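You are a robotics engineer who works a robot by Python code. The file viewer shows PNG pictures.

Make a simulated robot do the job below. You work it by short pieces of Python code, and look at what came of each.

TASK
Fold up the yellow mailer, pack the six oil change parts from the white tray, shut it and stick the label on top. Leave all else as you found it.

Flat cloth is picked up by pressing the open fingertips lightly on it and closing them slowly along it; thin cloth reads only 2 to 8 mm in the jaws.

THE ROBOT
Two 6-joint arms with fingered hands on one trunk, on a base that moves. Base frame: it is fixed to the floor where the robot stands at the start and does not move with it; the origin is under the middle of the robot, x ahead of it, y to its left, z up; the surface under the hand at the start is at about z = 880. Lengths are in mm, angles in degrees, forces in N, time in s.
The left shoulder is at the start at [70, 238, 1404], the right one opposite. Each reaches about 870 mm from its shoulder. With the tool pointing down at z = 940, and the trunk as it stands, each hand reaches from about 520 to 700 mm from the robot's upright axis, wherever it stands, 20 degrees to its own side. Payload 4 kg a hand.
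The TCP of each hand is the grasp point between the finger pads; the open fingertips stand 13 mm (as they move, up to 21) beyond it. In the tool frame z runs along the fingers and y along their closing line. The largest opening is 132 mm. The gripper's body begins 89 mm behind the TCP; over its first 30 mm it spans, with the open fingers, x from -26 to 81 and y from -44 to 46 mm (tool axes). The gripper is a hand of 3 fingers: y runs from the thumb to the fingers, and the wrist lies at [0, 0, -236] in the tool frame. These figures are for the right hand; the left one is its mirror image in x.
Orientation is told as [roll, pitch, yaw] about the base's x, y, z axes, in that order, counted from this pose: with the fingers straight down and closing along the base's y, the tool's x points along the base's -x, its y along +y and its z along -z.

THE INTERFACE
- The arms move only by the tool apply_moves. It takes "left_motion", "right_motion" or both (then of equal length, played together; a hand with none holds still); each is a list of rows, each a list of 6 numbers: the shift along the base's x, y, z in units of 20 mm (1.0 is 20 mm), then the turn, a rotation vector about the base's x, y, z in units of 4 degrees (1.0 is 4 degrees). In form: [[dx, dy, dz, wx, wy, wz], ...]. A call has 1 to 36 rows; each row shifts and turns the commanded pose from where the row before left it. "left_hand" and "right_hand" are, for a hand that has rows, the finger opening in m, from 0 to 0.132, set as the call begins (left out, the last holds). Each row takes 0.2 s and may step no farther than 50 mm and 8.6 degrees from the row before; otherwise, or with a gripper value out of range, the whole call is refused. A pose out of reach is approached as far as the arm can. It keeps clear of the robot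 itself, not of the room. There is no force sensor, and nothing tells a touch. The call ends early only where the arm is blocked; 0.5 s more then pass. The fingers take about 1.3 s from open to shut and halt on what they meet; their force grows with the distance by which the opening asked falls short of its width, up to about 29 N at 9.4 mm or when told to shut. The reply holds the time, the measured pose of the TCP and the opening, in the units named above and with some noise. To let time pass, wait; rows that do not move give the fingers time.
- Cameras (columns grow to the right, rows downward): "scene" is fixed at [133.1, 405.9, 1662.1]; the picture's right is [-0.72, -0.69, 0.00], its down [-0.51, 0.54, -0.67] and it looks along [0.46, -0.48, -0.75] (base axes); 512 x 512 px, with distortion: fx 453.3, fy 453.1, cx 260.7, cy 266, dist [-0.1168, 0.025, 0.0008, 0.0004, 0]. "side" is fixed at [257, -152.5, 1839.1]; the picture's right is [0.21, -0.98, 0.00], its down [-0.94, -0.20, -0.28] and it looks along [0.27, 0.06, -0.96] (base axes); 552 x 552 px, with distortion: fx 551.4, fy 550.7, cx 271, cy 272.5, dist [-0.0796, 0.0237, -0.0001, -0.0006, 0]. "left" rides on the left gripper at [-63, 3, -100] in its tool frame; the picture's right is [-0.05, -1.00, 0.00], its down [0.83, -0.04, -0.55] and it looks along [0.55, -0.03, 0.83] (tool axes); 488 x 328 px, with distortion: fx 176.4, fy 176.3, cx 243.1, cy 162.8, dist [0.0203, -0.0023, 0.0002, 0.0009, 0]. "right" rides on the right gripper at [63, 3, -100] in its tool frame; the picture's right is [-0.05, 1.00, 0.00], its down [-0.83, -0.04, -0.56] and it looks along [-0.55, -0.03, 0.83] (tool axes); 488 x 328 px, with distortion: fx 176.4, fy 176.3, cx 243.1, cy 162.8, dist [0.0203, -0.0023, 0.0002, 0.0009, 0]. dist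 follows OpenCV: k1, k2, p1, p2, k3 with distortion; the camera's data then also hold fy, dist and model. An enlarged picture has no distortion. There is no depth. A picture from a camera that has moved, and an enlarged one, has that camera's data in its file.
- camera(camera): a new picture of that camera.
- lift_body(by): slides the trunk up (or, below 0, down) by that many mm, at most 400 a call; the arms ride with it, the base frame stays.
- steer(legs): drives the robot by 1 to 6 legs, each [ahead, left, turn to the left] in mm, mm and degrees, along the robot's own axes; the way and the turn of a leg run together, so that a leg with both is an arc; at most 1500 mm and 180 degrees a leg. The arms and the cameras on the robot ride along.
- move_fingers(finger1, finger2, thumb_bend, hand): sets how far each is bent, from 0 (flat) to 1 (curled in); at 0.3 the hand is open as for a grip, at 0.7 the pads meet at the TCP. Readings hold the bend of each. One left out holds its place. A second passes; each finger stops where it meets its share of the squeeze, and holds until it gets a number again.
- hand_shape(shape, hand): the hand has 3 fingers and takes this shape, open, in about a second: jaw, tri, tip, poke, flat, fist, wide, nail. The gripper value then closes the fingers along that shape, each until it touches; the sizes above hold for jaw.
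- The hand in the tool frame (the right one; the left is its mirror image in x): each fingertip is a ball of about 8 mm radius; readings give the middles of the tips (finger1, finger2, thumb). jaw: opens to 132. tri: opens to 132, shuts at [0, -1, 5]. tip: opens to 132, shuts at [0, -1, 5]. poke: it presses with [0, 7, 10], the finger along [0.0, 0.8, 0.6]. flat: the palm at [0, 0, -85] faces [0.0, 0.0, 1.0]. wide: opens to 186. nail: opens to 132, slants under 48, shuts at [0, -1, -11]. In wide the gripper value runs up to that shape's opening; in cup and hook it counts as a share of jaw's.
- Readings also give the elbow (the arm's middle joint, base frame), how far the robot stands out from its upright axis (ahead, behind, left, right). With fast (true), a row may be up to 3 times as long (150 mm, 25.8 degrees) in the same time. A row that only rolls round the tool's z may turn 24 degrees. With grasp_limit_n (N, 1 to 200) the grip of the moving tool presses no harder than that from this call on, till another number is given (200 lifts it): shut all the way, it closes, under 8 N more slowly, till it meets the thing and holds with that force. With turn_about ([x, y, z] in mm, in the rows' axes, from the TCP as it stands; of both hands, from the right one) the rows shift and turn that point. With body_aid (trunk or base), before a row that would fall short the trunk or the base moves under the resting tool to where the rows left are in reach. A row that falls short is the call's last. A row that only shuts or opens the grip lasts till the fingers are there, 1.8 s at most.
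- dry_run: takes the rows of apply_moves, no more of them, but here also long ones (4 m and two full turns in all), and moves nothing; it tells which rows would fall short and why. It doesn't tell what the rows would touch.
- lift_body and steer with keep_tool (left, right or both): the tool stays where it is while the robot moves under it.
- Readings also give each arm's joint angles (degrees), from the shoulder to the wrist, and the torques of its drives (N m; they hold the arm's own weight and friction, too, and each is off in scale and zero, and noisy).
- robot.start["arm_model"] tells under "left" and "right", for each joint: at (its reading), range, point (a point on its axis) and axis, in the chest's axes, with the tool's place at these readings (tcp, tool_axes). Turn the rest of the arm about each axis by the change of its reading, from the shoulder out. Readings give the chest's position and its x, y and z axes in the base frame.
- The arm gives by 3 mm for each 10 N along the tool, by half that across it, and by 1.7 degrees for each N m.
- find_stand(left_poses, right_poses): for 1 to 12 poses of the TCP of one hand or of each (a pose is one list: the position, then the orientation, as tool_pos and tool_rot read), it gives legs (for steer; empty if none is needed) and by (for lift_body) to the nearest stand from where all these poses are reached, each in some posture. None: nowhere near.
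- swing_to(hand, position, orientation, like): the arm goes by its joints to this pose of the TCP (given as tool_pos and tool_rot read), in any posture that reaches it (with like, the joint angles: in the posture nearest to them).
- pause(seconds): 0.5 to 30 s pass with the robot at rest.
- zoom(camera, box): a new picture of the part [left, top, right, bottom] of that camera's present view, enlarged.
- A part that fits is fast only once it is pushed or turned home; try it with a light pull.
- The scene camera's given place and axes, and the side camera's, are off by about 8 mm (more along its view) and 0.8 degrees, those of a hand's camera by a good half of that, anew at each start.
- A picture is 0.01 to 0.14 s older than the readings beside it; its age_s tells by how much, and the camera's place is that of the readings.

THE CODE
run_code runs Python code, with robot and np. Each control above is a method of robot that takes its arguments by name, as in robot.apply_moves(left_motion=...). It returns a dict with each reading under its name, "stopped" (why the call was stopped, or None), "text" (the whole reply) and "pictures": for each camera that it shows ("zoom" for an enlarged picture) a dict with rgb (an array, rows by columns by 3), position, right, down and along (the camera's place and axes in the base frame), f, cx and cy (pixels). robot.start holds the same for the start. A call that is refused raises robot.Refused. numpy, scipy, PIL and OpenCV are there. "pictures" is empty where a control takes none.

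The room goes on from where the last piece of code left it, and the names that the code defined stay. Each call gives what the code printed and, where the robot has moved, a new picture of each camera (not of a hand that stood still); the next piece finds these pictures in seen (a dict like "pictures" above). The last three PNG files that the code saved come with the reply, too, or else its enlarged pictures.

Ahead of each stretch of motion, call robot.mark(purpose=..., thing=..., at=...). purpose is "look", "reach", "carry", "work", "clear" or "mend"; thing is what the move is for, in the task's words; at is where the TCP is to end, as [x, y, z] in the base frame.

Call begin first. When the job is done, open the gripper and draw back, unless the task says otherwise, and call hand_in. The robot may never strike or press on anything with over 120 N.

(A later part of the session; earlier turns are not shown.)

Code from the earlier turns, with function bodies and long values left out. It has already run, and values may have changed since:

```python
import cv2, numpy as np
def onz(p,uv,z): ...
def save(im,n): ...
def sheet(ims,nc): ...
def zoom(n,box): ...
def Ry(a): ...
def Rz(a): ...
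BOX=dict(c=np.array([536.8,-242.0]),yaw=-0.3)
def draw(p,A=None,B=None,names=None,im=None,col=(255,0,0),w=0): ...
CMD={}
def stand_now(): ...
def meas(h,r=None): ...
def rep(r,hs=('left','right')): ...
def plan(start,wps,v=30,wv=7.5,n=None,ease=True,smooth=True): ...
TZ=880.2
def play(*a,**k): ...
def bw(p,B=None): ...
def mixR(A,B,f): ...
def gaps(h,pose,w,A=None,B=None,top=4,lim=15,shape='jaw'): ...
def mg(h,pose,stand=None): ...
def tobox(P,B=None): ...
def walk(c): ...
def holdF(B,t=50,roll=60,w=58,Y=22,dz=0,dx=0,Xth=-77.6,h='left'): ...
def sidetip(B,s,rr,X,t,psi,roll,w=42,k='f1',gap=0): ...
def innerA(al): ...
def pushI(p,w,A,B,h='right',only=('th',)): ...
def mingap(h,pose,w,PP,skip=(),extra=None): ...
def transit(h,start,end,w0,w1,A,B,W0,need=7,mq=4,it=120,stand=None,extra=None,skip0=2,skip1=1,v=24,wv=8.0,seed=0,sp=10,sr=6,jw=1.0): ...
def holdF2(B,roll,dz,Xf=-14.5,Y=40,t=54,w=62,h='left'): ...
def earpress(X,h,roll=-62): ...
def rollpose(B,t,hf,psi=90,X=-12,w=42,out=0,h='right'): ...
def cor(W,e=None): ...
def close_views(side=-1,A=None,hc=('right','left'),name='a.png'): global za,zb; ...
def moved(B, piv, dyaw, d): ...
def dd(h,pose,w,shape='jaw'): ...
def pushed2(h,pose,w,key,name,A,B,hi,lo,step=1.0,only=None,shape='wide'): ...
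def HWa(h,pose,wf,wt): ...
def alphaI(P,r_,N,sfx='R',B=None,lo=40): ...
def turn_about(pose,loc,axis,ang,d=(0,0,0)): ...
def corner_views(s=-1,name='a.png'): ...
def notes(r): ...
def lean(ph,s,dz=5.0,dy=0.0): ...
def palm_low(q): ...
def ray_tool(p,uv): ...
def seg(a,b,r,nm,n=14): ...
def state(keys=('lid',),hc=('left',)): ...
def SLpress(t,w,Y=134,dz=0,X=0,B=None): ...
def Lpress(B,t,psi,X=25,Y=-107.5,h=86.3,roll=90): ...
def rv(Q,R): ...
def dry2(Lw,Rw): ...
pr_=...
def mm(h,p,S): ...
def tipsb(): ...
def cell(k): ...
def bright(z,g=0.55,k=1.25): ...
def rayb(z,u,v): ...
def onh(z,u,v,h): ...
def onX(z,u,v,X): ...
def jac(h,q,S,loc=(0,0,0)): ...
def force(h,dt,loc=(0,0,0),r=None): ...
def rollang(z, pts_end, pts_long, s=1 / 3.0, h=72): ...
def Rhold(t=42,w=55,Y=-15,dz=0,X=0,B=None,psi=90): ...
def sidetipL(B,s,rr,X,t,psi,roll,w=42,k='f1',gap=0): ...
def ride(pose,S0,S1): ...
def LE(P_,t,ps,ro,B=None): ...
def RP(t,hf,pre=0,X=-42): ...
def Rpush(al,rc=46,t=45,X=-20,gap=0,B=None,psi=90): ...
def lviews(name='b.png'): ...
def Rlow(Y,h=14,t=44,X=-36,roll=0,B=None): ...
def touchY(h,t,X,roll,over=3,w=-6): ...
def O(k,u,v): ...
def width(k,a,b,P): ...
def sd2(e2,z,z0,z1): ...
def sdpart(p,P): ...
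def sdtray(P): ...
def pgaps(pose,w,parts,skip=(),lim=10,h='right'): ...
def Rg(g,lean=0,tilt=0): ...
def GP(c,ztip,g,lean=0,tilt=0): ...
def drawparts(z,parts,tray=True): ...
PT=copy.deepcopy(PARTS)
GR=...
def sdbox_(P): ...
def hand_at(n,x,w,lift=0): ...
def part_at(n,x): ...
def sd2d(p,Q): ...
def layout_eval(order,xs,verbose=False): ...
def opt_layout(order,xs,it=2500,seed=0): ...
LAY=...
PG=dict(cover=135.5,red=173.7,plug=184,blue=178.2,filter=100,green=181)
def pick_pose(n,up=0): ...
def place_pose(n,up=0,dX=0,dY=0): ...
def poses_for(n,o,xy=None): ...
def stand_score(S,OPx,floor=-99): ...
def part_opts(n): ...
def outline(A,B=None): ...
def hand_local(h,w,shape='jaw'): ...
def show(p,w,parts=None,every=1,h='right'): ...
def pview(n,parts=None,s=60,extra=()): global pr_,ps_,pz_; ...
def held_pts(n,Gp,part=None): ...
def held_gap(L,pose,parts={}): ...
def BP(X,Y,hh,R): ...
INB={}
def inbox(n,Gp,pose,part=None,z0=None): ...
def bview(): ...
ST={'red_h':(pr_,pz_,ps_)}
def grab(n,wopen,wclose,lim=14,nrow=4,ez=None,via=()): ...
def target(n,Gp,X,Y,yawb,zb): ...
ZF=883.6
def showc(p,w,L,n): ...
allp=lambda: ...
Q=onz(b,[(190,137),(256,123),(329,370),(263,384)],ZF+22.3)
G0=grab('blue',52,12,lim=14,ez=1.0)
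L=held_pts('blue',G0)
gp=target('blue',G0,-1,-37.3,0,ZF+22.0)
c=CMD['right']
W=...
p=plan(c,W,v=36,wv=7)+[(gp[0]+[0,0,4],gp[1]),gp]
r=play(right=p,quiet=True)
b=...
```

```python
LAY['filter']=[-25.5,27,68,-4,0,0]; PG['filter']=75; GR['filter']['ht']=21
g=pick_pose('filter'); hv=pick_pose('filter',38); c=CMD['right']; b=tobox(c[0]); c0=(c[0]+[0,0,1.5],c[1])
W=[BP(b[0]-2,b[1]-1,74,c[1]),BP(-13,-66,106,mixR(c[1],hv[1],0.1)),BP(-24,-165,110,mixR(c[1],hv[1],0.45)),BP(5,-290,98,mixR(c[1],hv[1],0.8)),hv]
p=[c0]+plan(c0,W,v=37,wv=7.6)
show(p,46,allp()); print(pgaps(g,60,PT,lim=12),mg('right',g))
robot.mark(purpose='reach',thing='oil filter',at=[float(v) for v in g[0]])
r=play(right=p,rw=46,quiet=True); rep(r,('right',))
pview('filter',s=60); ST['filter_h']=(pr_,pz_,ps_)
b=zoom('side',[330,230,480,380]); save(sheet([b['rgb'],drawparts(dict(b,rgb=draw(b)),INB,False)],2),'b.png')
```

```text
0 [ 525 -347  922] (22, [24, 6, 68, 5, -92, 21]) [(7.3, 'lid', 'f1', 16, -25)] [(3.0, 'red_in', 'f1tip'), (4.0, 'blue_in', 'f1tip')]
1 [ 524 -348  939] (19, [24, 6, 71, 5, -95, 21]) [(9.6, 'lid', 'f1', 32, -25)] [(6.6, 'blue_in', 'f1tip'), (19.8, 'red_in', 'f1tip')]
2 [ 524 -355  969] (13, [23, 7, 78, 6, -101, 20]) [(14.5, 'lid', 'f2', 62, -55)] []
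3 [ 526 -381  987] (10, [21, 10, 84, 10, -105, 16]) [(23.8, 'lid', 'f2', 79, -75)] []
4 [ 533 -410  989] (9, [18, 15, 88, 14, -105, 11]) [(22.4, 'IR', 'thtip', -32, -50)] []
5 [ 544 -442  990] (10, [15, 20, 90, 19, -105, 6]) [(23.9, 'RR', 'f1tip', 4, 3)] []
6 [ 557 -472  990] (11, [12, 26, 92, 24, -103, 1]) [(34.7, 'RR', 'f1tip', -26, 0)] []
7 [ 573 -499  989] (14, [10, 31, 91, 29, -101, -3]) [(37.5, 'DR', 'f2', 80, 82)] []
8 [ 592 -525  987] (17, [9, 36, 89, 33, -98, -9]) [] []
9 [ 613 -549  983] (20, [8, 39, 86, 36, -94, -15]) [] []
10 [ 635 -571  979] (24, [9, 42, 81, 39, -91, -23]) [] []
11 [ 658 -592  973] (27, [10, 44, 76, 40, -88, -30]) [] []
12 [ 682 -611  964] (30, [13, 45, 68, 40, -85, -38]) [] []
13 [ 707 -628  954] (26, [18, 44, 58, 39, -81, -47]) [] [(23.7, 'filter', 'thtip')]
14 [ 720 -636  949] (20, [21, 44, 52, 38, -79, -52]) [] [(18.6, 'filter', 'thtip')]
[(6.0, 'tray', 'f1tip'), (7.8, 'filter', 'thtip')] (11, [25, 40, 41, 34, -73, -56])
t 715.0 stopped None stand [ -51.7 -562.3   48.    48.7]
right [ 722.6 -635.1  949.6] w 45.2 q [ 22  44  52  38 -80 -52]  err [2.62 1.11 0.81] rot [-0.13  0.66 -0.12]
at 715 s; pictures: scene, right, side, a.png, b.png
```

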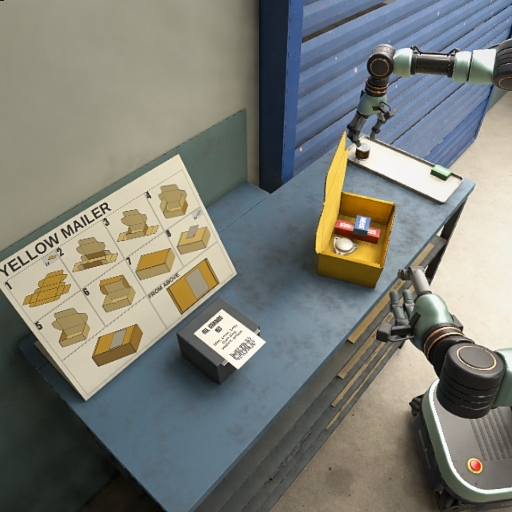

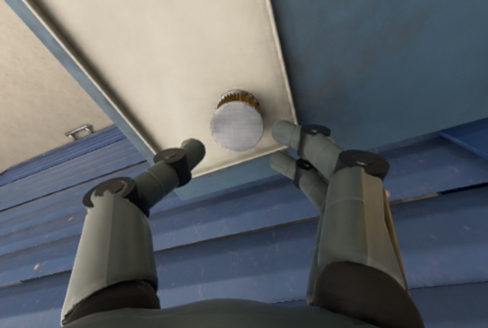

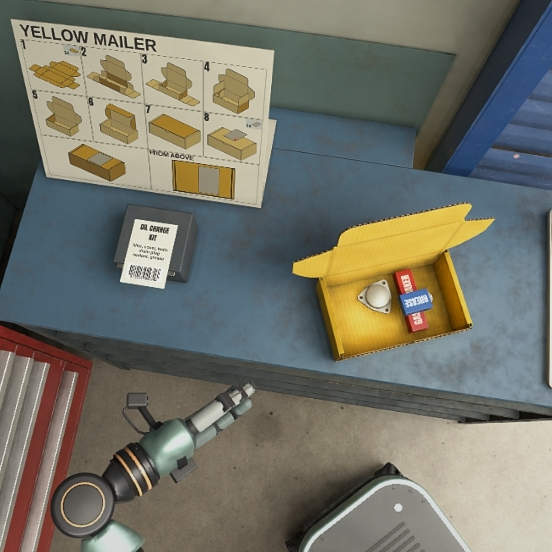

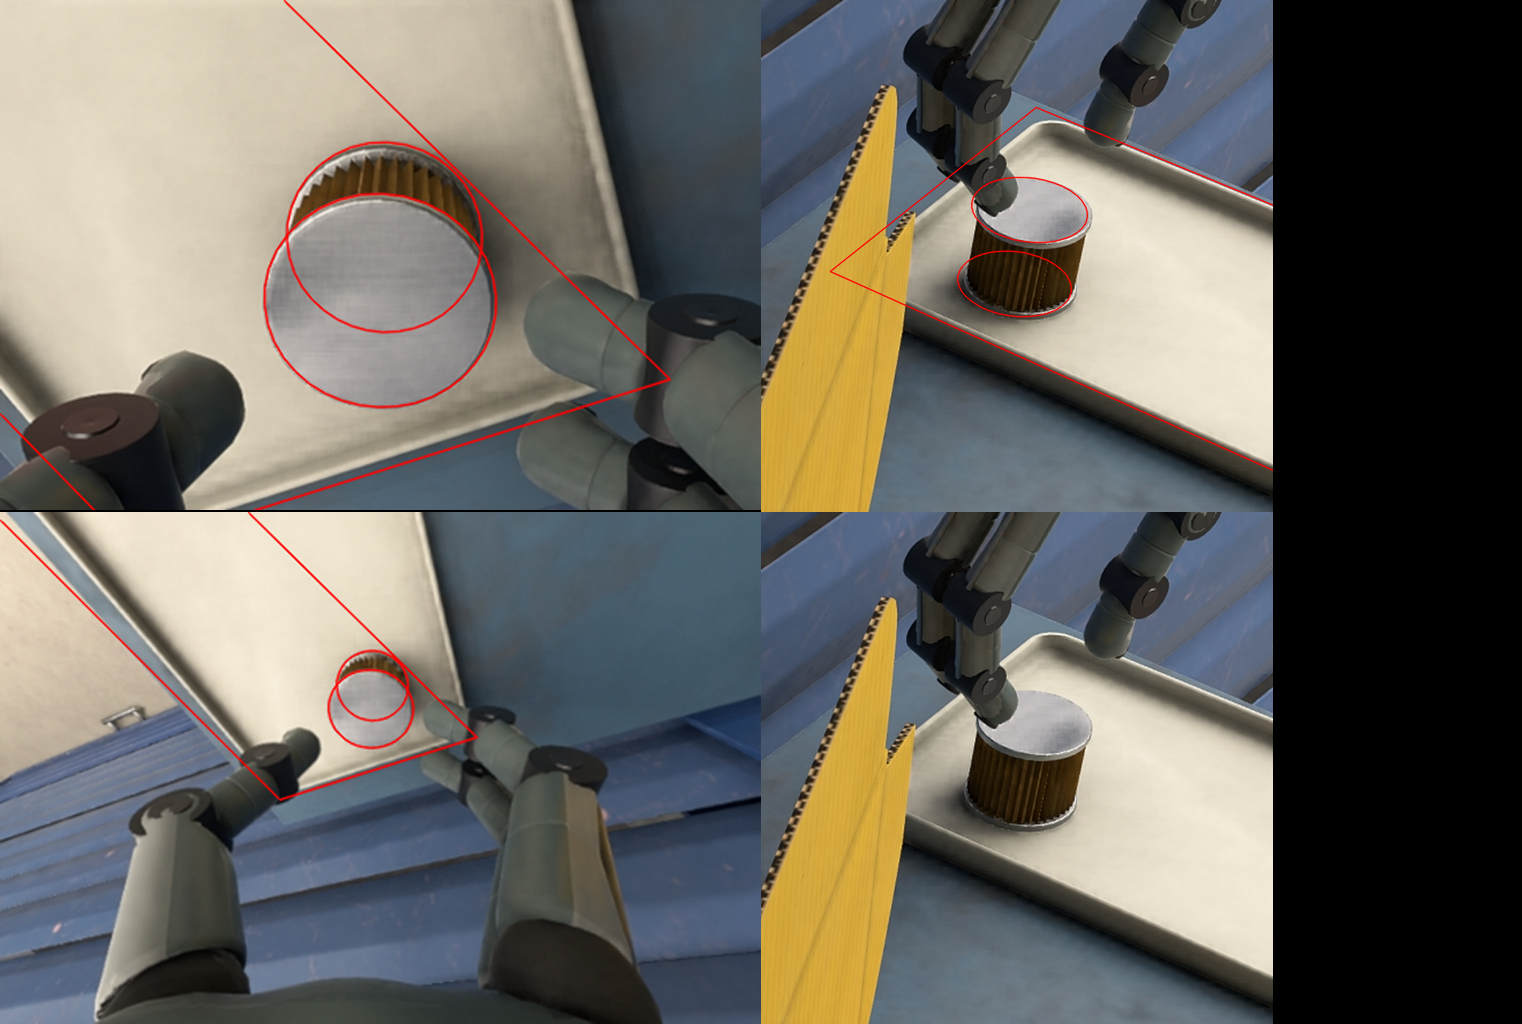

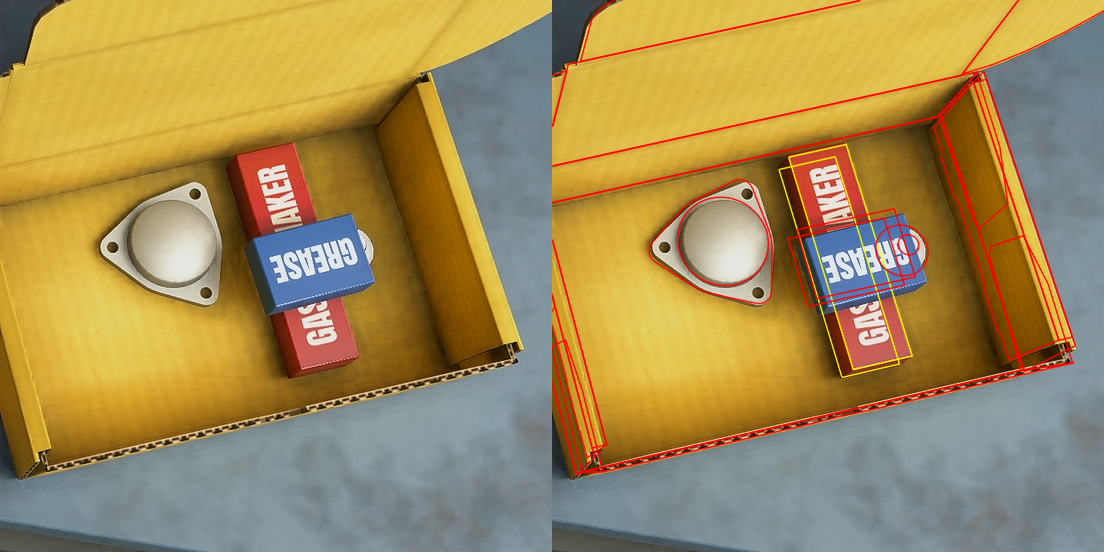

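```python
INB['blue']['c']=list(onz(b,[(253,238),(353,214),(376,289),(275,310)],ZF+40.8).mean(0)[:2])
PT['filter']['c']=[719.3,-636.3]
G0=grab('filter',60,20,lim=12,ez=0.5)
PT['filter']['yaw']=75
L=held_pts('filter',G0); gp=target('filter',G0,-25.5,27,68,883.0); bb=tobox(gp[0]); print(np.round(bb,1),mg('right',gp)); c=CMD['right']
W=[(c[0]+[-4,3,28],c[1]),BP(12,-280,100,mixR(c[1],gp[1],0.3)),BP(-20,-140,121,mixR(c[1],gp[1],0.75)),BP(-22,-10,108,gp[1]),BP(bb[0]+1,bb[1]-1,72,gp[1]),(gp[0]+[0,0,13],gp[1])]
p=plan(c,W,v=37,wv=7)+[(gp[0]+[0,0,4],gp[1]),gp]
showc(p,42,L,'filter'); pview('filter',s=70)
```

```text
gaps [(6.0, 'tray', 'f1tip'), (7.8, 'filter', 'thtip')]
t 716.2 stopped None stand [ -51.7 -562.3   48.    49.4]
right [ 719.1 -636.8  909.3] w 59.2 q [ 24  40  43  35 -74 -55]  err [ 1.96  0.19 -0.99] rot [-0.11  0.34 -0.31]
t 717.3 stopped None stand [ -51.7 -562.3   48.    49.3]
right [ 719.4 -637.3  909.2] w 34.6 q [ 24  40  43  35 -74 -55]  err [ 2.26 -0.31 -1.09] rot [-0.11  0.34 -0.31]
[[11.3, 25.4, 4.4], [-12.4, 26.5, 4.5], [0.4, -24.5, 3.9]]
[-25.5  26.   27. ] (16, [23, -4, 67, -6, -88, -43])
0 [  50 -380   47] (17, [22, 42, 48, 37, -76, -53]) [] [] (182.2, 'green')
1 [  45 -370   68] (25, [18, 44, 57, 39, -80, -50]) [] [] (178.4, 'green')
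2 [  35 -345   82] (31, [14, 44, 66, 40, -84, -45]) [] [] (166.4, 'DR')
3 [  23 -312   92] (27, [11, 43, 75, 39, -87, -41]) [] [] (136.2, 'DR')
4 [  12 -280  100] (24, [10, 41, 81, 37, -91, -38]) [] [] (110.1, 'DR')
5 [   4 -251  106] (21, [10, 38, 85, 35, -94, -37]) [] [] (89.2, 'DR')
6 [  -5 -221  113] (17, [10, 35, 89, 31, -97, -37]) [] [] (73.2, 'DR')
7 [ -12 -191  117] (14, [11, 30, 92, 27, -101, -37]) [] [] (57.9, 'RR')
8 [ -17 -160  120] (11, [12, 25, 93, 22, -103, -38]) [] [] (33.8, 'RR')
9 [ -21 -130  121] (9, [14, 20, 94, 17, -105, -40]) [] [] (24.2, 'IR')
10 [-22 -97 120] (9, [16, 14, 92, 11, -106, -42]) [] [] (23.0, 'IR')
11 [-22 -65 117] (9, [18, 9, 90, 6, -106, -44]) [] [] (28.9, 'IR')
12 [-22 -33 113] (10, [20, 4, 87, 1, -105, -45]) [] [] (35.5, 'F')
13 [-22  -6 107] (12, [22, 0, 84, -3, -103, -45]) [] [] (32.2, 'F')
14 [-24  20  85] (16, [23, -4, 78, -6, -98, -44]) [] [] (22.4, 'blue_in')
15 [-25  26  57] (15, [23, -4, 73, -7, -93, -44]) [(19.6, 'F', 'th', 65, 16)] [] (18.6, 'cover_in')
16 [-26  26  40] (15, [23, -4, 70, -7, -90, -43]) [(17.3, 'F', 'th', 49, 15)] [(10.8, 'blue_in', 'thtip')] (8.0, 'cover_in')
17 [-26  26  31] (16, [23, -4, 68, -6, -89, -43]) [(14.1, 'base', 'f1tip', -25, 57)] [(10.0, 'red_in', 'thtip')] (3.7, 'cover_in')
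18 [-26  26  27] (16, [23, -4, 67, -6, -88, -43]) [(10.1, 'base', 'f1tip', -25, 57)] [(7.2, 'red_in', 'th')] (3.7, 'cover_in')
at 717 s; pictures: scene, right, side, a.png
```

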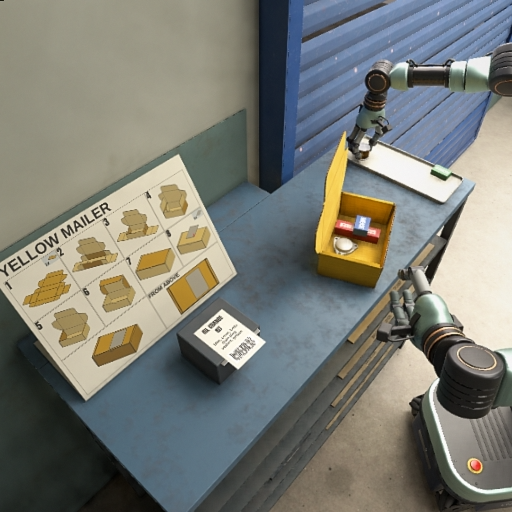

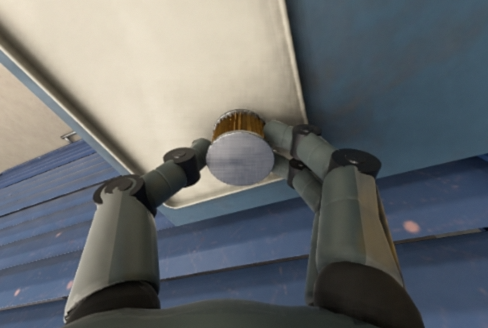

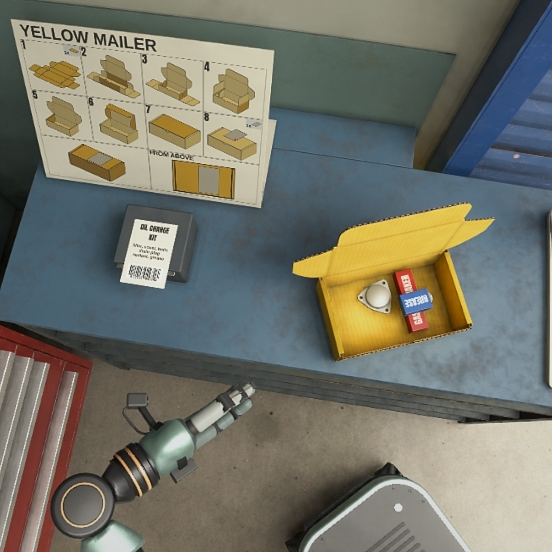

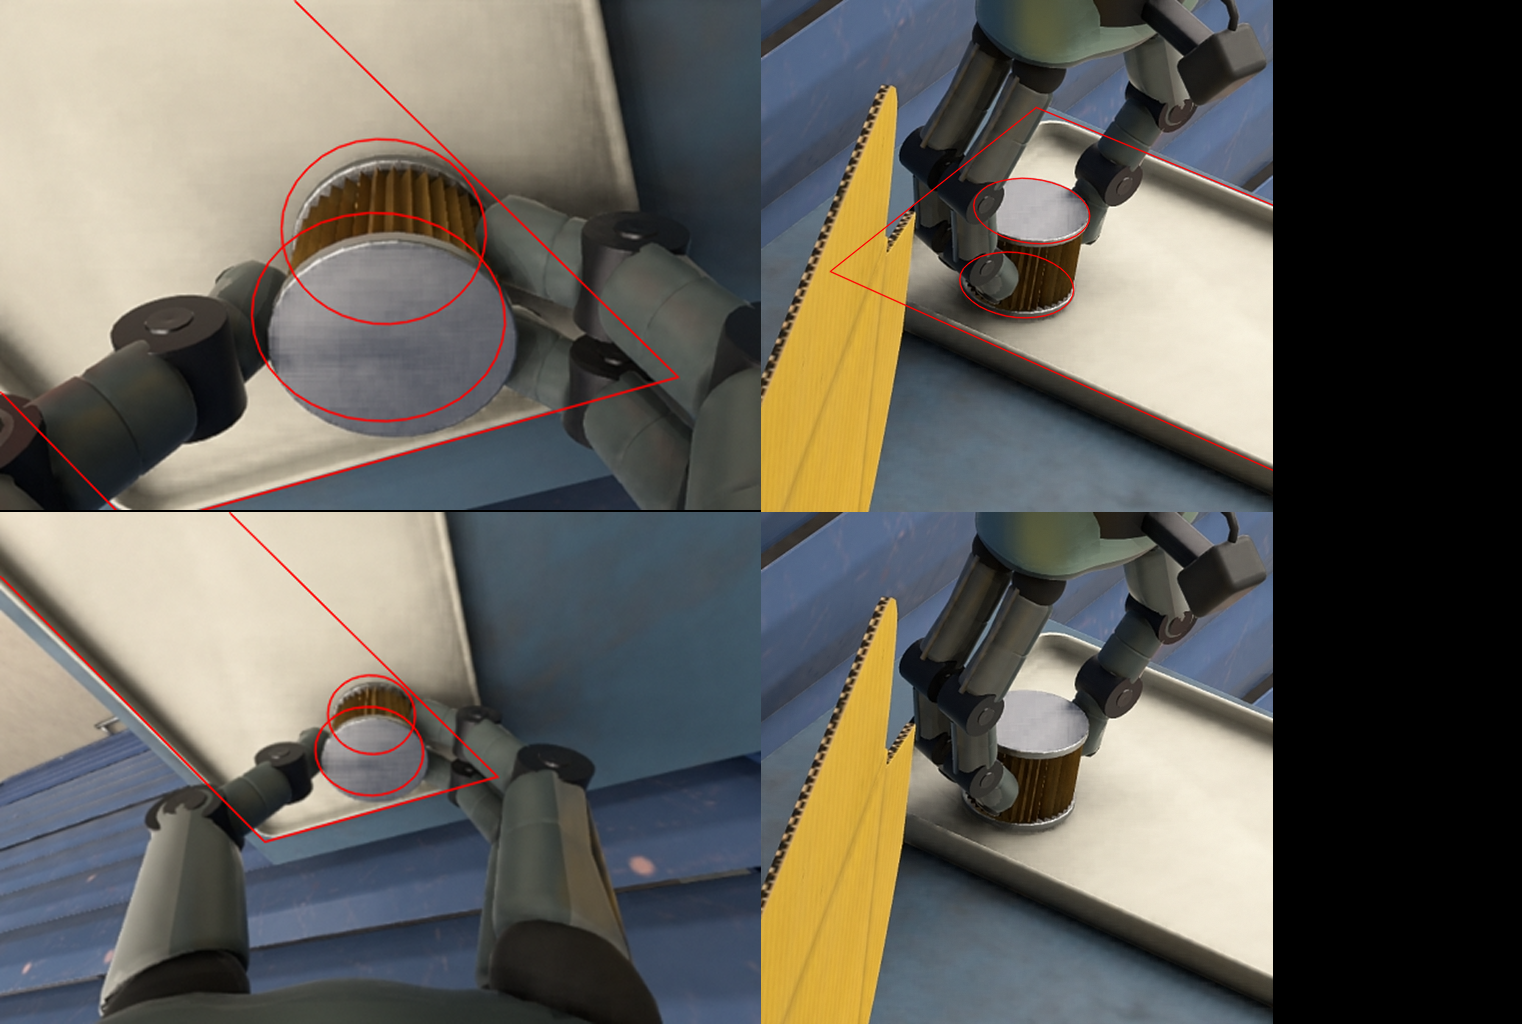

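```python
gp=target('filter',G0,-26.5,27,68,883.2); bb=tobox(gp[0])
W=[(c[0]+[-4,3,28],c[1]),BP(12,-280,100,mixR(c[1],gp[1],0.3)),BP(-20,-140,121,mixR(c[1],gp[1],0.75)),BP(-22,-10,108,gp[1]),BP(bb[0]+1,bb[1]-1,72,gp[1]),(gp[0]+[0,0,13],gp[1])]
p=plan(c,W,v=37,wv=7)+[(gp[0]+[0,0,4],gp[1]),gp]
robot.mark(purpose='carry',thing='oil filter',at=[float(v) for v in gp[0]])
r=play(right=p,quiet=True); rep(r,('right',)); print(r['right_fingertips'])
inbox('filter',G0,meas('right'),z0=ZF); bview()
```

```text
t 721.3 stopped None stand [ -51.7 -562.3   48.    48.3]
right [ 477.  -299.7  908.1] w 34.6 q [ 23  -4  68  -7 -89 -43]  err [2.59 0.39 0.7 ] rot [-0.21  0.19 -0.38]
[[11.3, 25.4, 4.4], [-12.0, 25.3, 5.0], [0.4, -24.5, 3.9]]
bottom z 883.9
at 721 s; pictures: scene, right, side, a.png
```

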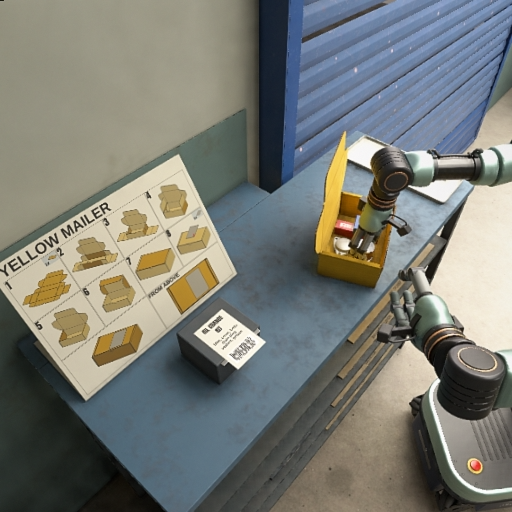

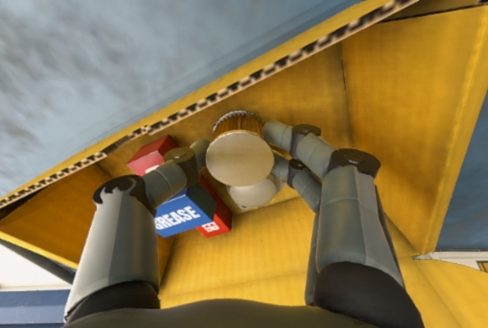

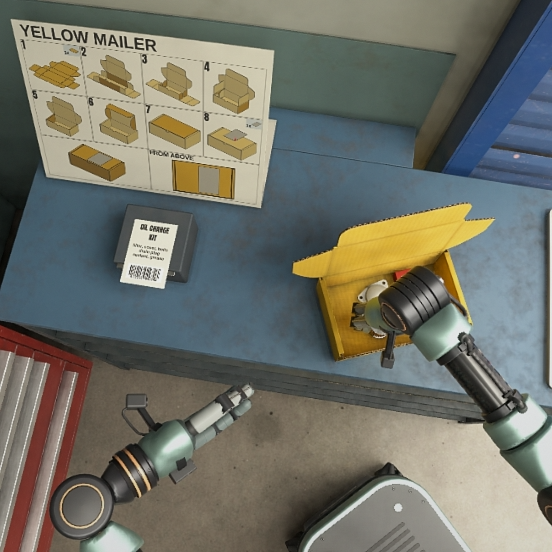

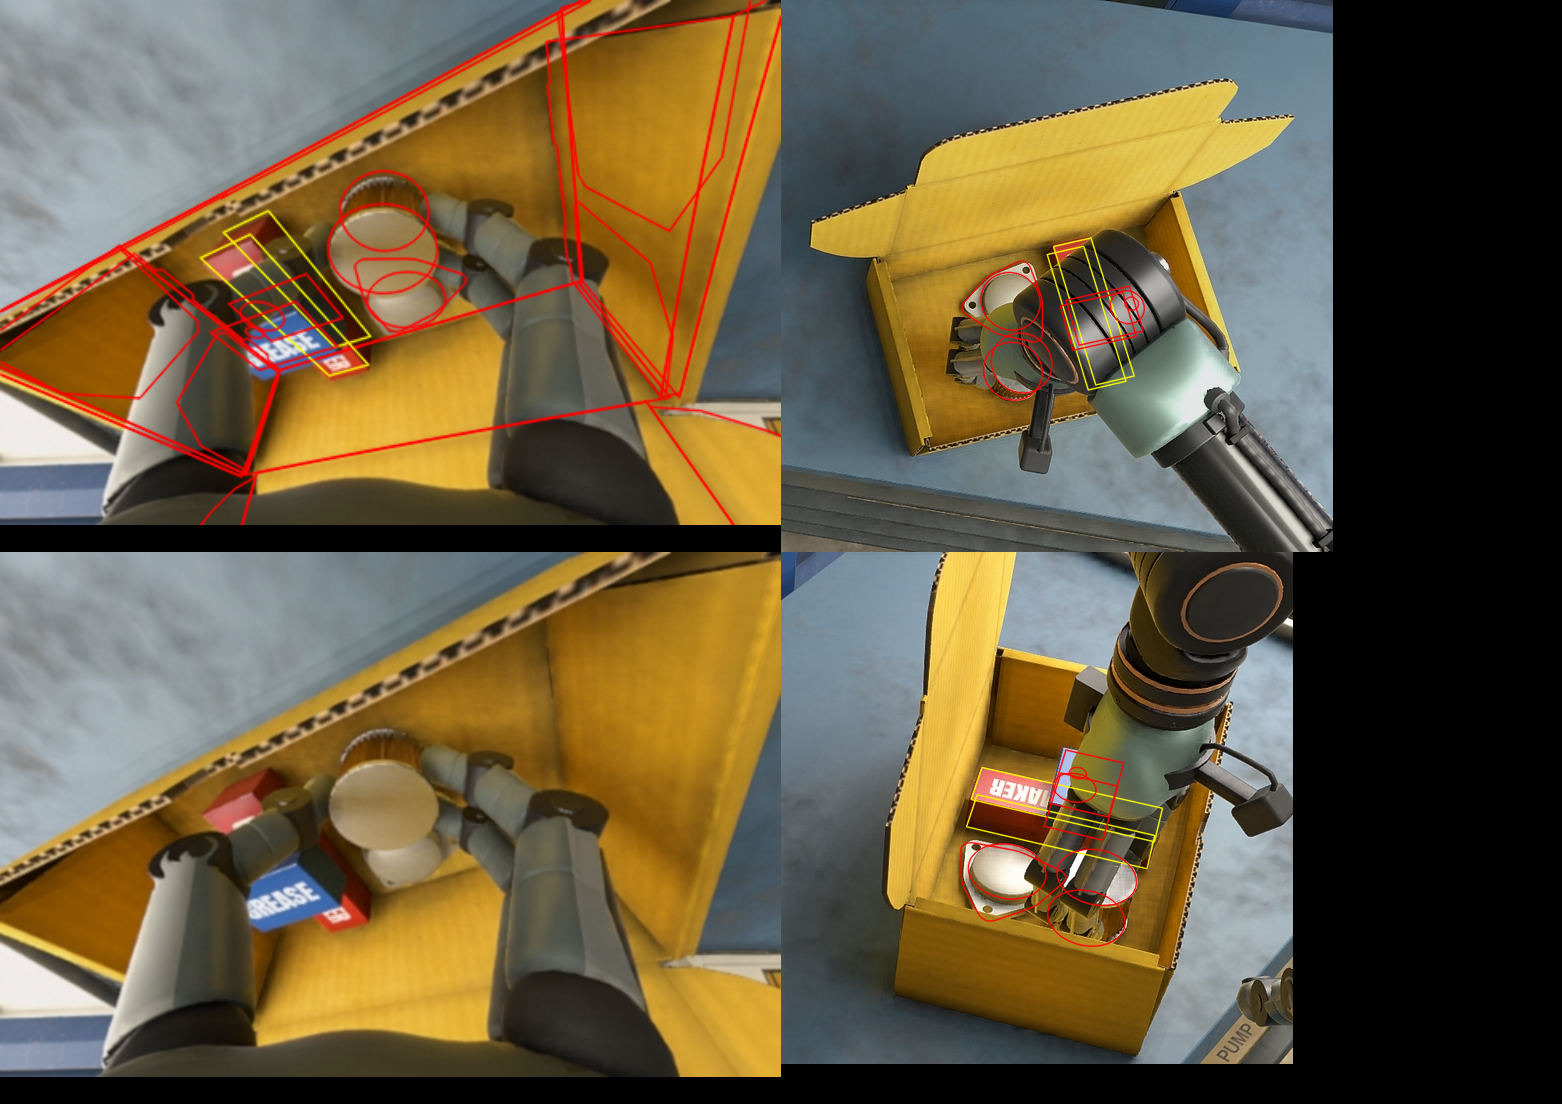

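```python
PTf=PT.pop('filter'); LAY['green']=[-2,72,0,-4,0,0]; PG['green']=1; PT['green']['c']=[501.3,-727]; GR['green']['ht']=11.5
g=pick_pose('green'); hv=pick_pose('green',27); hv=(hv[0]+[0,12,0],hv[1]); c=CMD['right']; b=tobox(c[0]); c0=(c[0]+[0,0,1.5],c[1])
W=[BP(b[0]+2,b[1]+1,72,c[1]),BP(-24,-10,104,mixR(c[1],hv[1],0.08)),BP(-50,-125,108,mixR(c[1],hv[1],0.38)),BP(-118,-255,76,mixR(c[1],hv[1],0.75)),hv]
p=[c0]+plan(c0,W,v=37,wv=7.6)
show(p,52,allp()); print(pgaps(g,64,PT,lim=12),mg('right',g))
assert min(mm('right',x,stand_now()) for x in p)>5
robot.mark(purpose='reach',thing='bolts (green box)',at=[float(v) for v in g[0]])
r=play(right=p,rw=52,quiet=True); rep(r,('right',))
pview('green',s=70); ST['green_h']=(pr_,pz_,ps_)
b=zoom('side',[310,230,460,380]); save(sheet([b['rgb'],drawparts(dict(b,rgb=draw(b)),INB,False)],2),'b.png')
```

```text
0 [ 474 -300  909] (15, [23, -4, 68, -7, -88, -43]) [(11.8, 'base', 'f1tip', -24, 62)] [(4.3, 'filter_in', 'f2tip'), (6.0, 'red_in', 'thtip')]
1 [ 475 -299  927] (15, [23, -4, 71, -7, -92, -44]) [(16.2, 'IL', 'f1', -4, 19)] [(4.8, 'filter_in', 'thtip'), (11.2, 'blue_in', 'thtip')]
2 [ 476 -299  956] (15, [23, -4, 76, -7, -97, -43]) [(23.3, 'IL', 'f1', -18, 16)] [(24.3, 'blue_in', 'thtip')]
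3 [ 488 -322  981] (12, [22, -1, 82, -4, -102, -40]) [(34.4, 'F', 'thtip', 90, 30)] []
4 [ 497 -348  985] (10, [20, 2, 86, -1, -104, -34]) [(33.2, 'F', 'thtip', 96, 55)] []
5 [ 505 -375  987] (9, [18, 6, 89, 2, -105, -28]) [(29.8, 'F', 'thtip', 98, 81)] []
6 [ 512 -403  988] (8, [15, 10, 92, 7, -106, -21]) [(21.7, 'IR', 'thtip', -31, -61)] []
7 [ 517 -432  988] (8, [12, 15, 95, 11, -107, -13]) [(23.1, 'IR', 'f2tip', -32, -9)] []
8 [ 517 -461  988] (8, [9, 20, 99, 16, -107, -5]) [(20.8, 'IR', 'f1tip', -30, -31)] []
9 [ 516 -489  984] (9, [5, 25, 101, 21, -105, 4]) [(27.0, 'RR', 'f1tip', -23, -41)] []
10 [ 515 -517  977] (12, [0, 30, 103, 26, -103, 12]) [] []
11 [ 513 -545  969] (16, [-4, 35, 104, 32, -99, 21]) [] []
12 [ 512 -575  961] (21, [-10, 41, 105, 37, -94, 29]) [] []
13 [ 510 -604  954] (27, [-15, 47, 106, 42, -88, 38]) [] []
14 [ 508 -635  947] (34, [-22, 54, 106, 48, -81, 46]) [] []
15 [ 505 -666  940] (36, [-30, 62, 105, 53, -72, 53]) [] []
16 [ 503 -698  932] (27, [-38, 70, 104, 58, -61, 61]) [(37.6, 'bench', 'f1tip')] [(19.4, 'green', 'thtip')]
17 [ 501 -715  928] (22, [-43, 75, 104, 61, -55, 65]) [(33.8, 'bench', 'f1tip')] [(14.9, 'green', 'thtip')]
[(0.3, 'tray', 'f2tip'), (7.3, 'green', 'f1tip')] (27, [-39, 65, 99, 56, -59, 58])
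t 725.4 stopped None stand [ -51.7 -562.2   48.    48.7]
right [ 502.8 -712.9  930.4] w 52.2 q [-44  76 104  61 -55  66]  err [1.51 1.77 2.11] rot [-0.1  -0.1  -0.09]
at 725 s; pictures: scene, right, side, a.png, b.png
```

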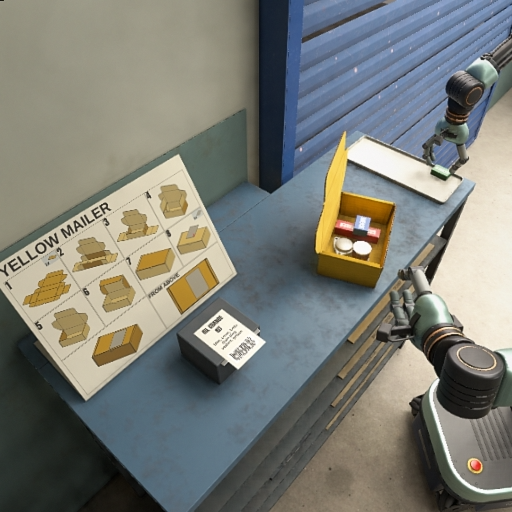

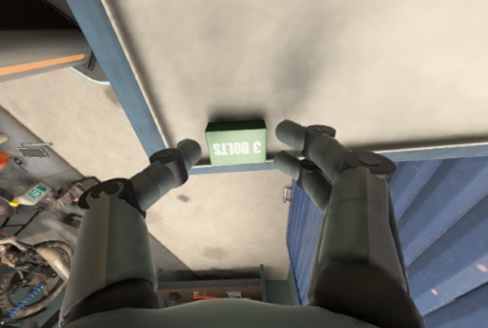

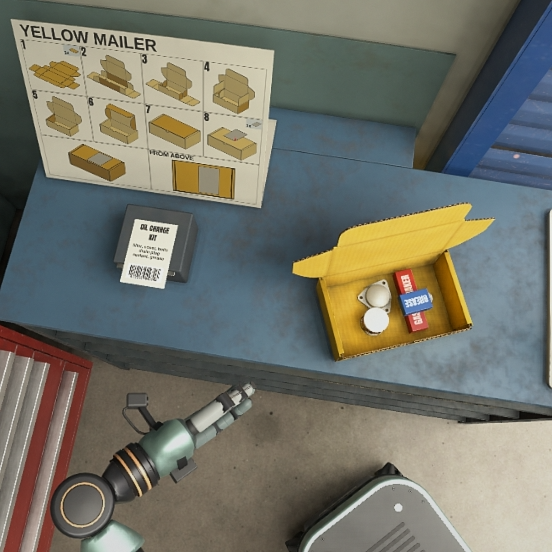

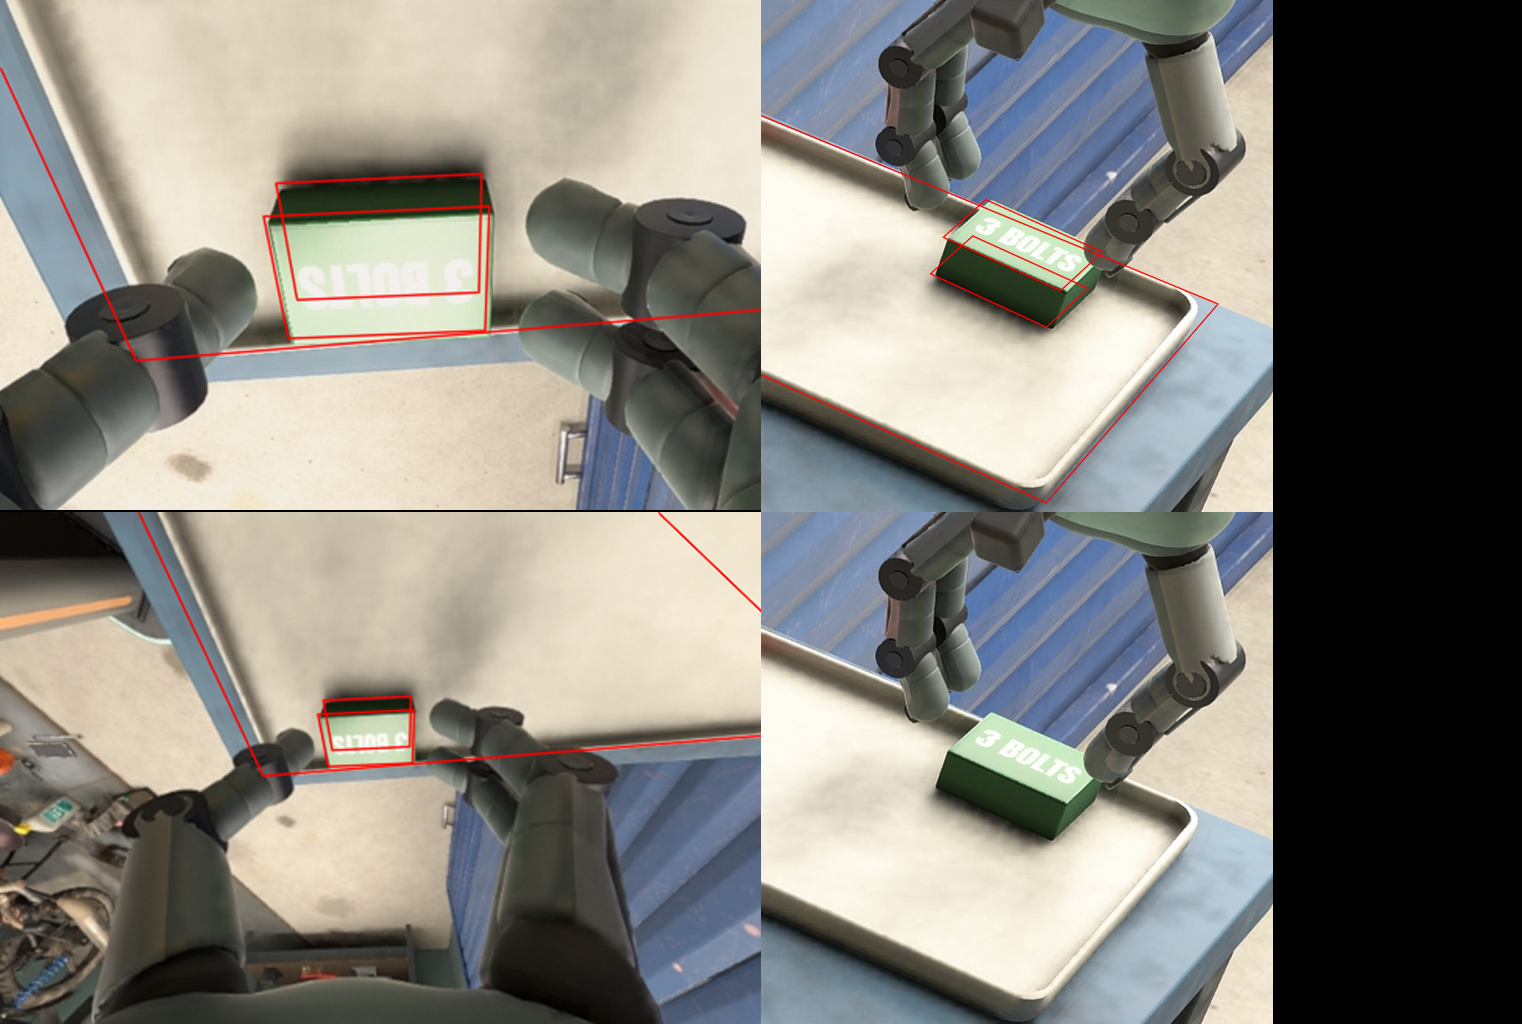

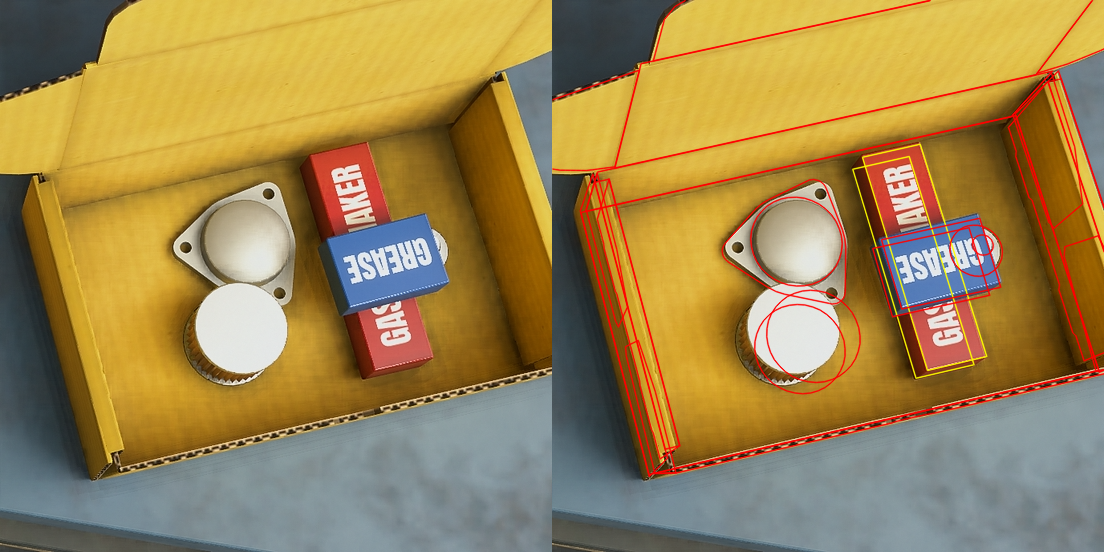

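```python
INB['filter']['c']=list(onz(b,[(241,328)],ZF+33.4)[0,:2]); print('filter',np.round(tobox(np.r_[INB['filter']['c'],TZ]),1))
PT['green']['c']=[501.6,-727]; LAY['green'][5]=0.8
G0=grab('green',66,28,lim=14,ez=0.8)
pview('green',s=75)
```

```text
filter [-18.6  34.4   0. ]
gaps [(0.8, 'tray', 'f1tip'), (8.3, 'green', 'f1tip')]
t 726.5 stopped None stand [ -51.7 -562.3   48.    48.8]
right [ 500.8 -726.6  901.3] w 64.8 q [-39  65  99  56 -59  58]  err [0.27 0.5  0.81] rot [0.1  0.1  0.09]
t 727.8 stopped None stand [ -51.7 -562.3   48.    48.8]
right [ 499.3 -726.3  899.6] w 44.5 q [-39  65 100  56 -59  59]  err [-1.23  0.8  -0.89] rot [0.1  0.1  0.09]
[[11.8, 30.6, 4.4], [-13.1, 31.0, 5.1], [-0.2, -30.2, 3.6]]
at 728 s; pictures: scene, right, side, a.png
```

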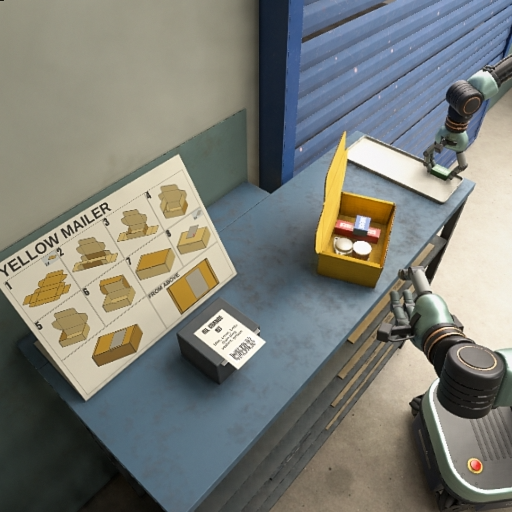

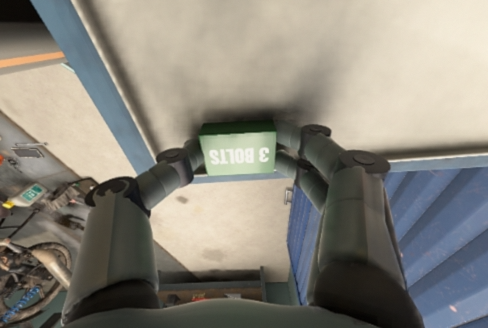

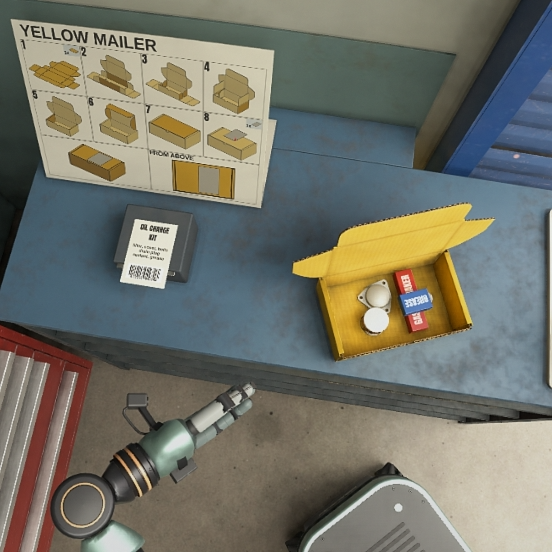

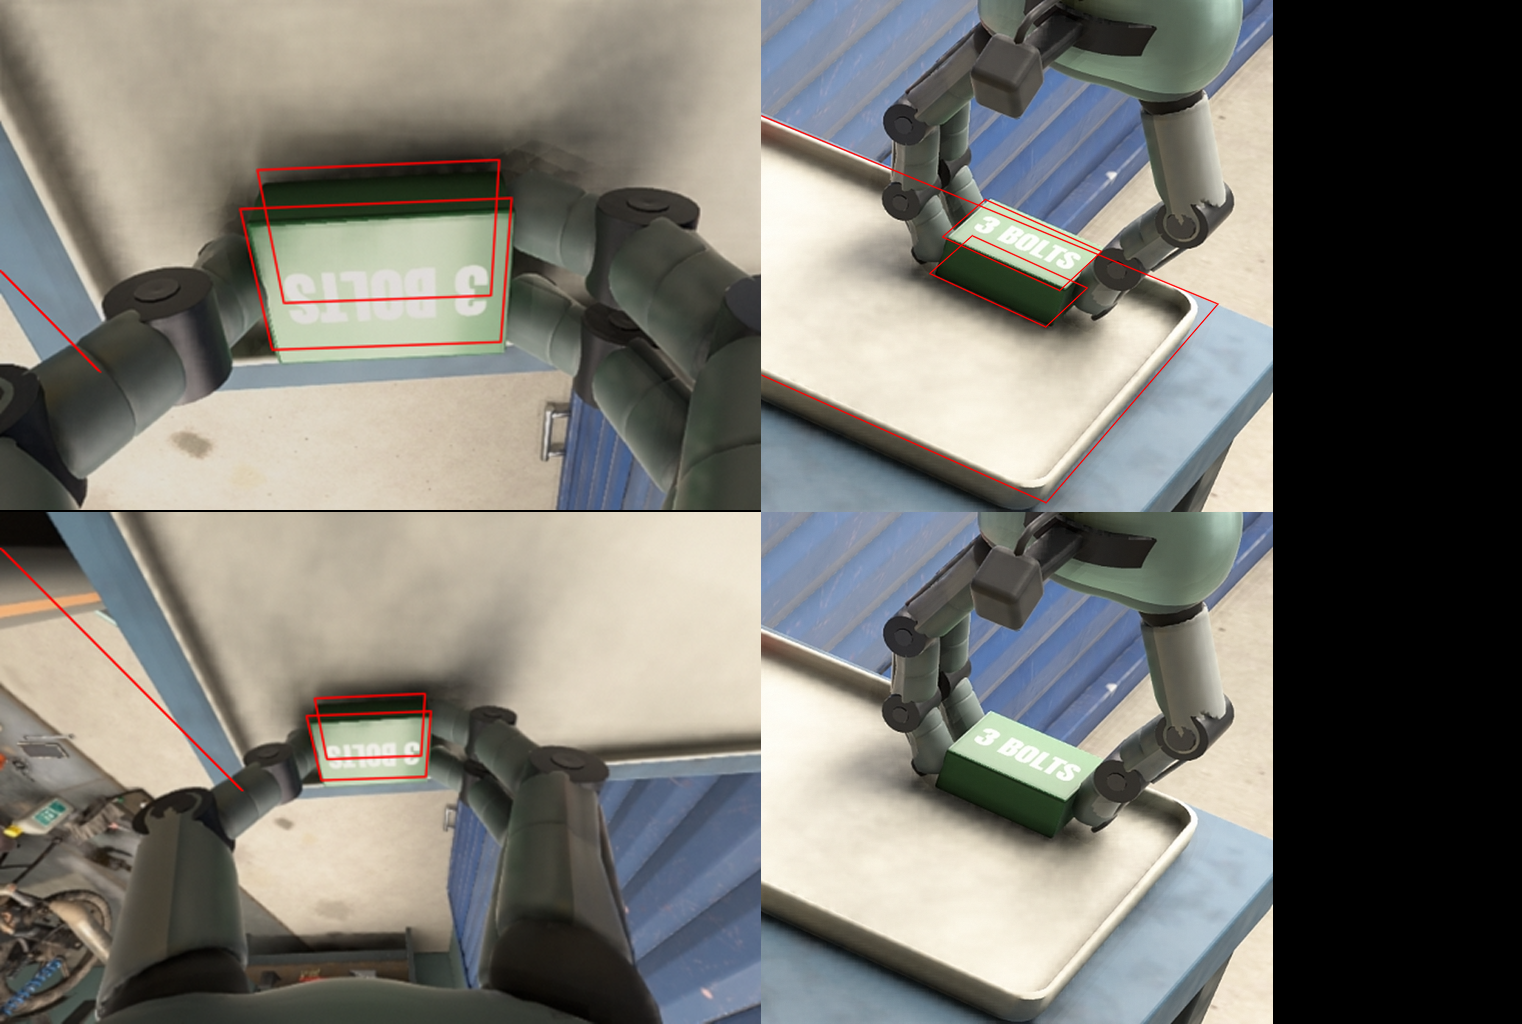

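```python
PT['green']['c']=[500.5,-727.8]
L=held_pts('green',G0); gp=target('green',G0,-2,78.5,0,883.9); gp=(gp[0],gp[1]@Ry(3.5)); bb=tobox(gp[0]); print(np.round(bb,1),mg('right',gp)); c=CMD['right']
gp2=target('green',G0,-2,74,0,883.5); gp2=(gp2[0],gp2[1]@Ry(2))
W=[(c[0]+[0,10,19],c[1]),BP(-125,-260,72,mixR(c[1],gp[1],0.25)),BP(-62,-140,112,mixR(c[1],gp[1],0.65)),BP(-14,10,108,gp[1]),BP(-5,70,92,gp[1]),BP(bb[0],bb[1]-1,56,gp[1]),(gp[0]+[0,0,14],gp[1])]
p=plan(c,W,v=37,wv=7)+[(gp[0]+[0,0,4],gp[1]),gp,gp2]
showc(p,45,L,'green')
```

```text
[-3.2 80.  18.3] (12, [37, -6, 43, -5, -80, 28])
0 [-181 -366   36] (25, [-41, 69, 102, 59, -57, 62]) [(21.2, 'bench', 'f1tip')] [] (260.2, 'SR')
1 [-171 -346   49] (27, [-38, 69, 104, 58, -62, 62]) [] [] (238.5, 'SR')
2 [-157 -320   58] (35, [-30, 62, 105, 54, -71, 59]) [] [] (208.2, 'F')
3 [-141 -290   64] (34, [-22, 54, 105, 48, -80, 56]) [] [] (174.3, 'SR')
4 [-126 -261   72] (27, [-15, 47, 105, 43, -88, 52]) [] [] (141.8, 'SR')
5 [-111 -234   82] (20, [-9, 41, 105, 39, -94, 48]) [] [] (111.9, 'SR')
6 [ -97 -208   94] (15, [-4, 36, 104, 34, -99, 45]) [] [] (82.9, 'SR')
7 [ -83 -182  104] (11, [1, 30, 103, 30, -104, 41]) [] [] (56.6, 'SR')
8 [ -69 -155  111] (8, [6, 25, 100, 24, -107, 37]) [] [] (35.3, 'SR')
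9 [ -56 -127  112] (6, [10, 19, 97, 19, -108, 33]) [] [] (25.8, 'IR')
10 [-45 -98 112] (6, [14, 14, 93, 13, -108, 29]) [] [] (24.2, 'IR')
11 [-35 -68 111] (7, [18, 9, 89, 9, -108, 27]) [] [] (29.2, 'F')
12 [-26 -37 110] (8, [21, 5, 85, 4, -107, 25]) [] [] (33.9, 'F')
13 [-18  -7 109] (10, [25, 1, 80, 1, -105, 23]) [] [] (39.3, 'F')
14 [-11  24 107] (12, [28, -2, 74, -2, -103, 23]) [(21.8, 'lid', 'f2', 79, 12)] [] (44.5, 'F')
15 [-7 59 99] (16, [32, -5, 67, -5, -99, 25]) [(16.8, 'lid', 'f2', 72, 46)] [] (33.6, 'IL')
16 [-4 75 82] (16, [34, -7, 60, -6, -94, 26]) [(10.7, 'IL', 'f1tip', -5, -26)] [] (14.5, 'IL')
17 [-3 80 48] (16, [35, -7, 52, -6, -87, 27]) [(3.2, 'IL', 'f1', 1, -44)] [] (5.8, 'filter_in')
18 [-3 80 32] (16, [36, -7, 47, -6, -84, 27]) [(2.1, 'IL', 'f1', -6, -46)] [] (5.2, 'filter_in')
19 [-3 80 22] (13, [37, -6, 44, -6, -81, 28]) [(0.8, 'IL', 'f1', 3, -46)] [(10.6, 'cover_in', 'f2tip')] (5.2, 'filter_in')
20 [-3 80 18] (12, [37, -6, 43, -5, -80, 28]) [(0.8, 'IL', 'f1', 0, -43)] [(8.9, 'cover_in', 'f2tip')] (5.2, 'filter_in')
21 [-3 76 18] (12, [37, -6, 42, -7, -81, 28]) [(1.5, 'base', 'f1tip', 27, 87)] [(4.6, 'cover_in', 'f2tip')] (0.8, 'filter_in')
at 728 s; pictures: none, as the robot has not moved
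```

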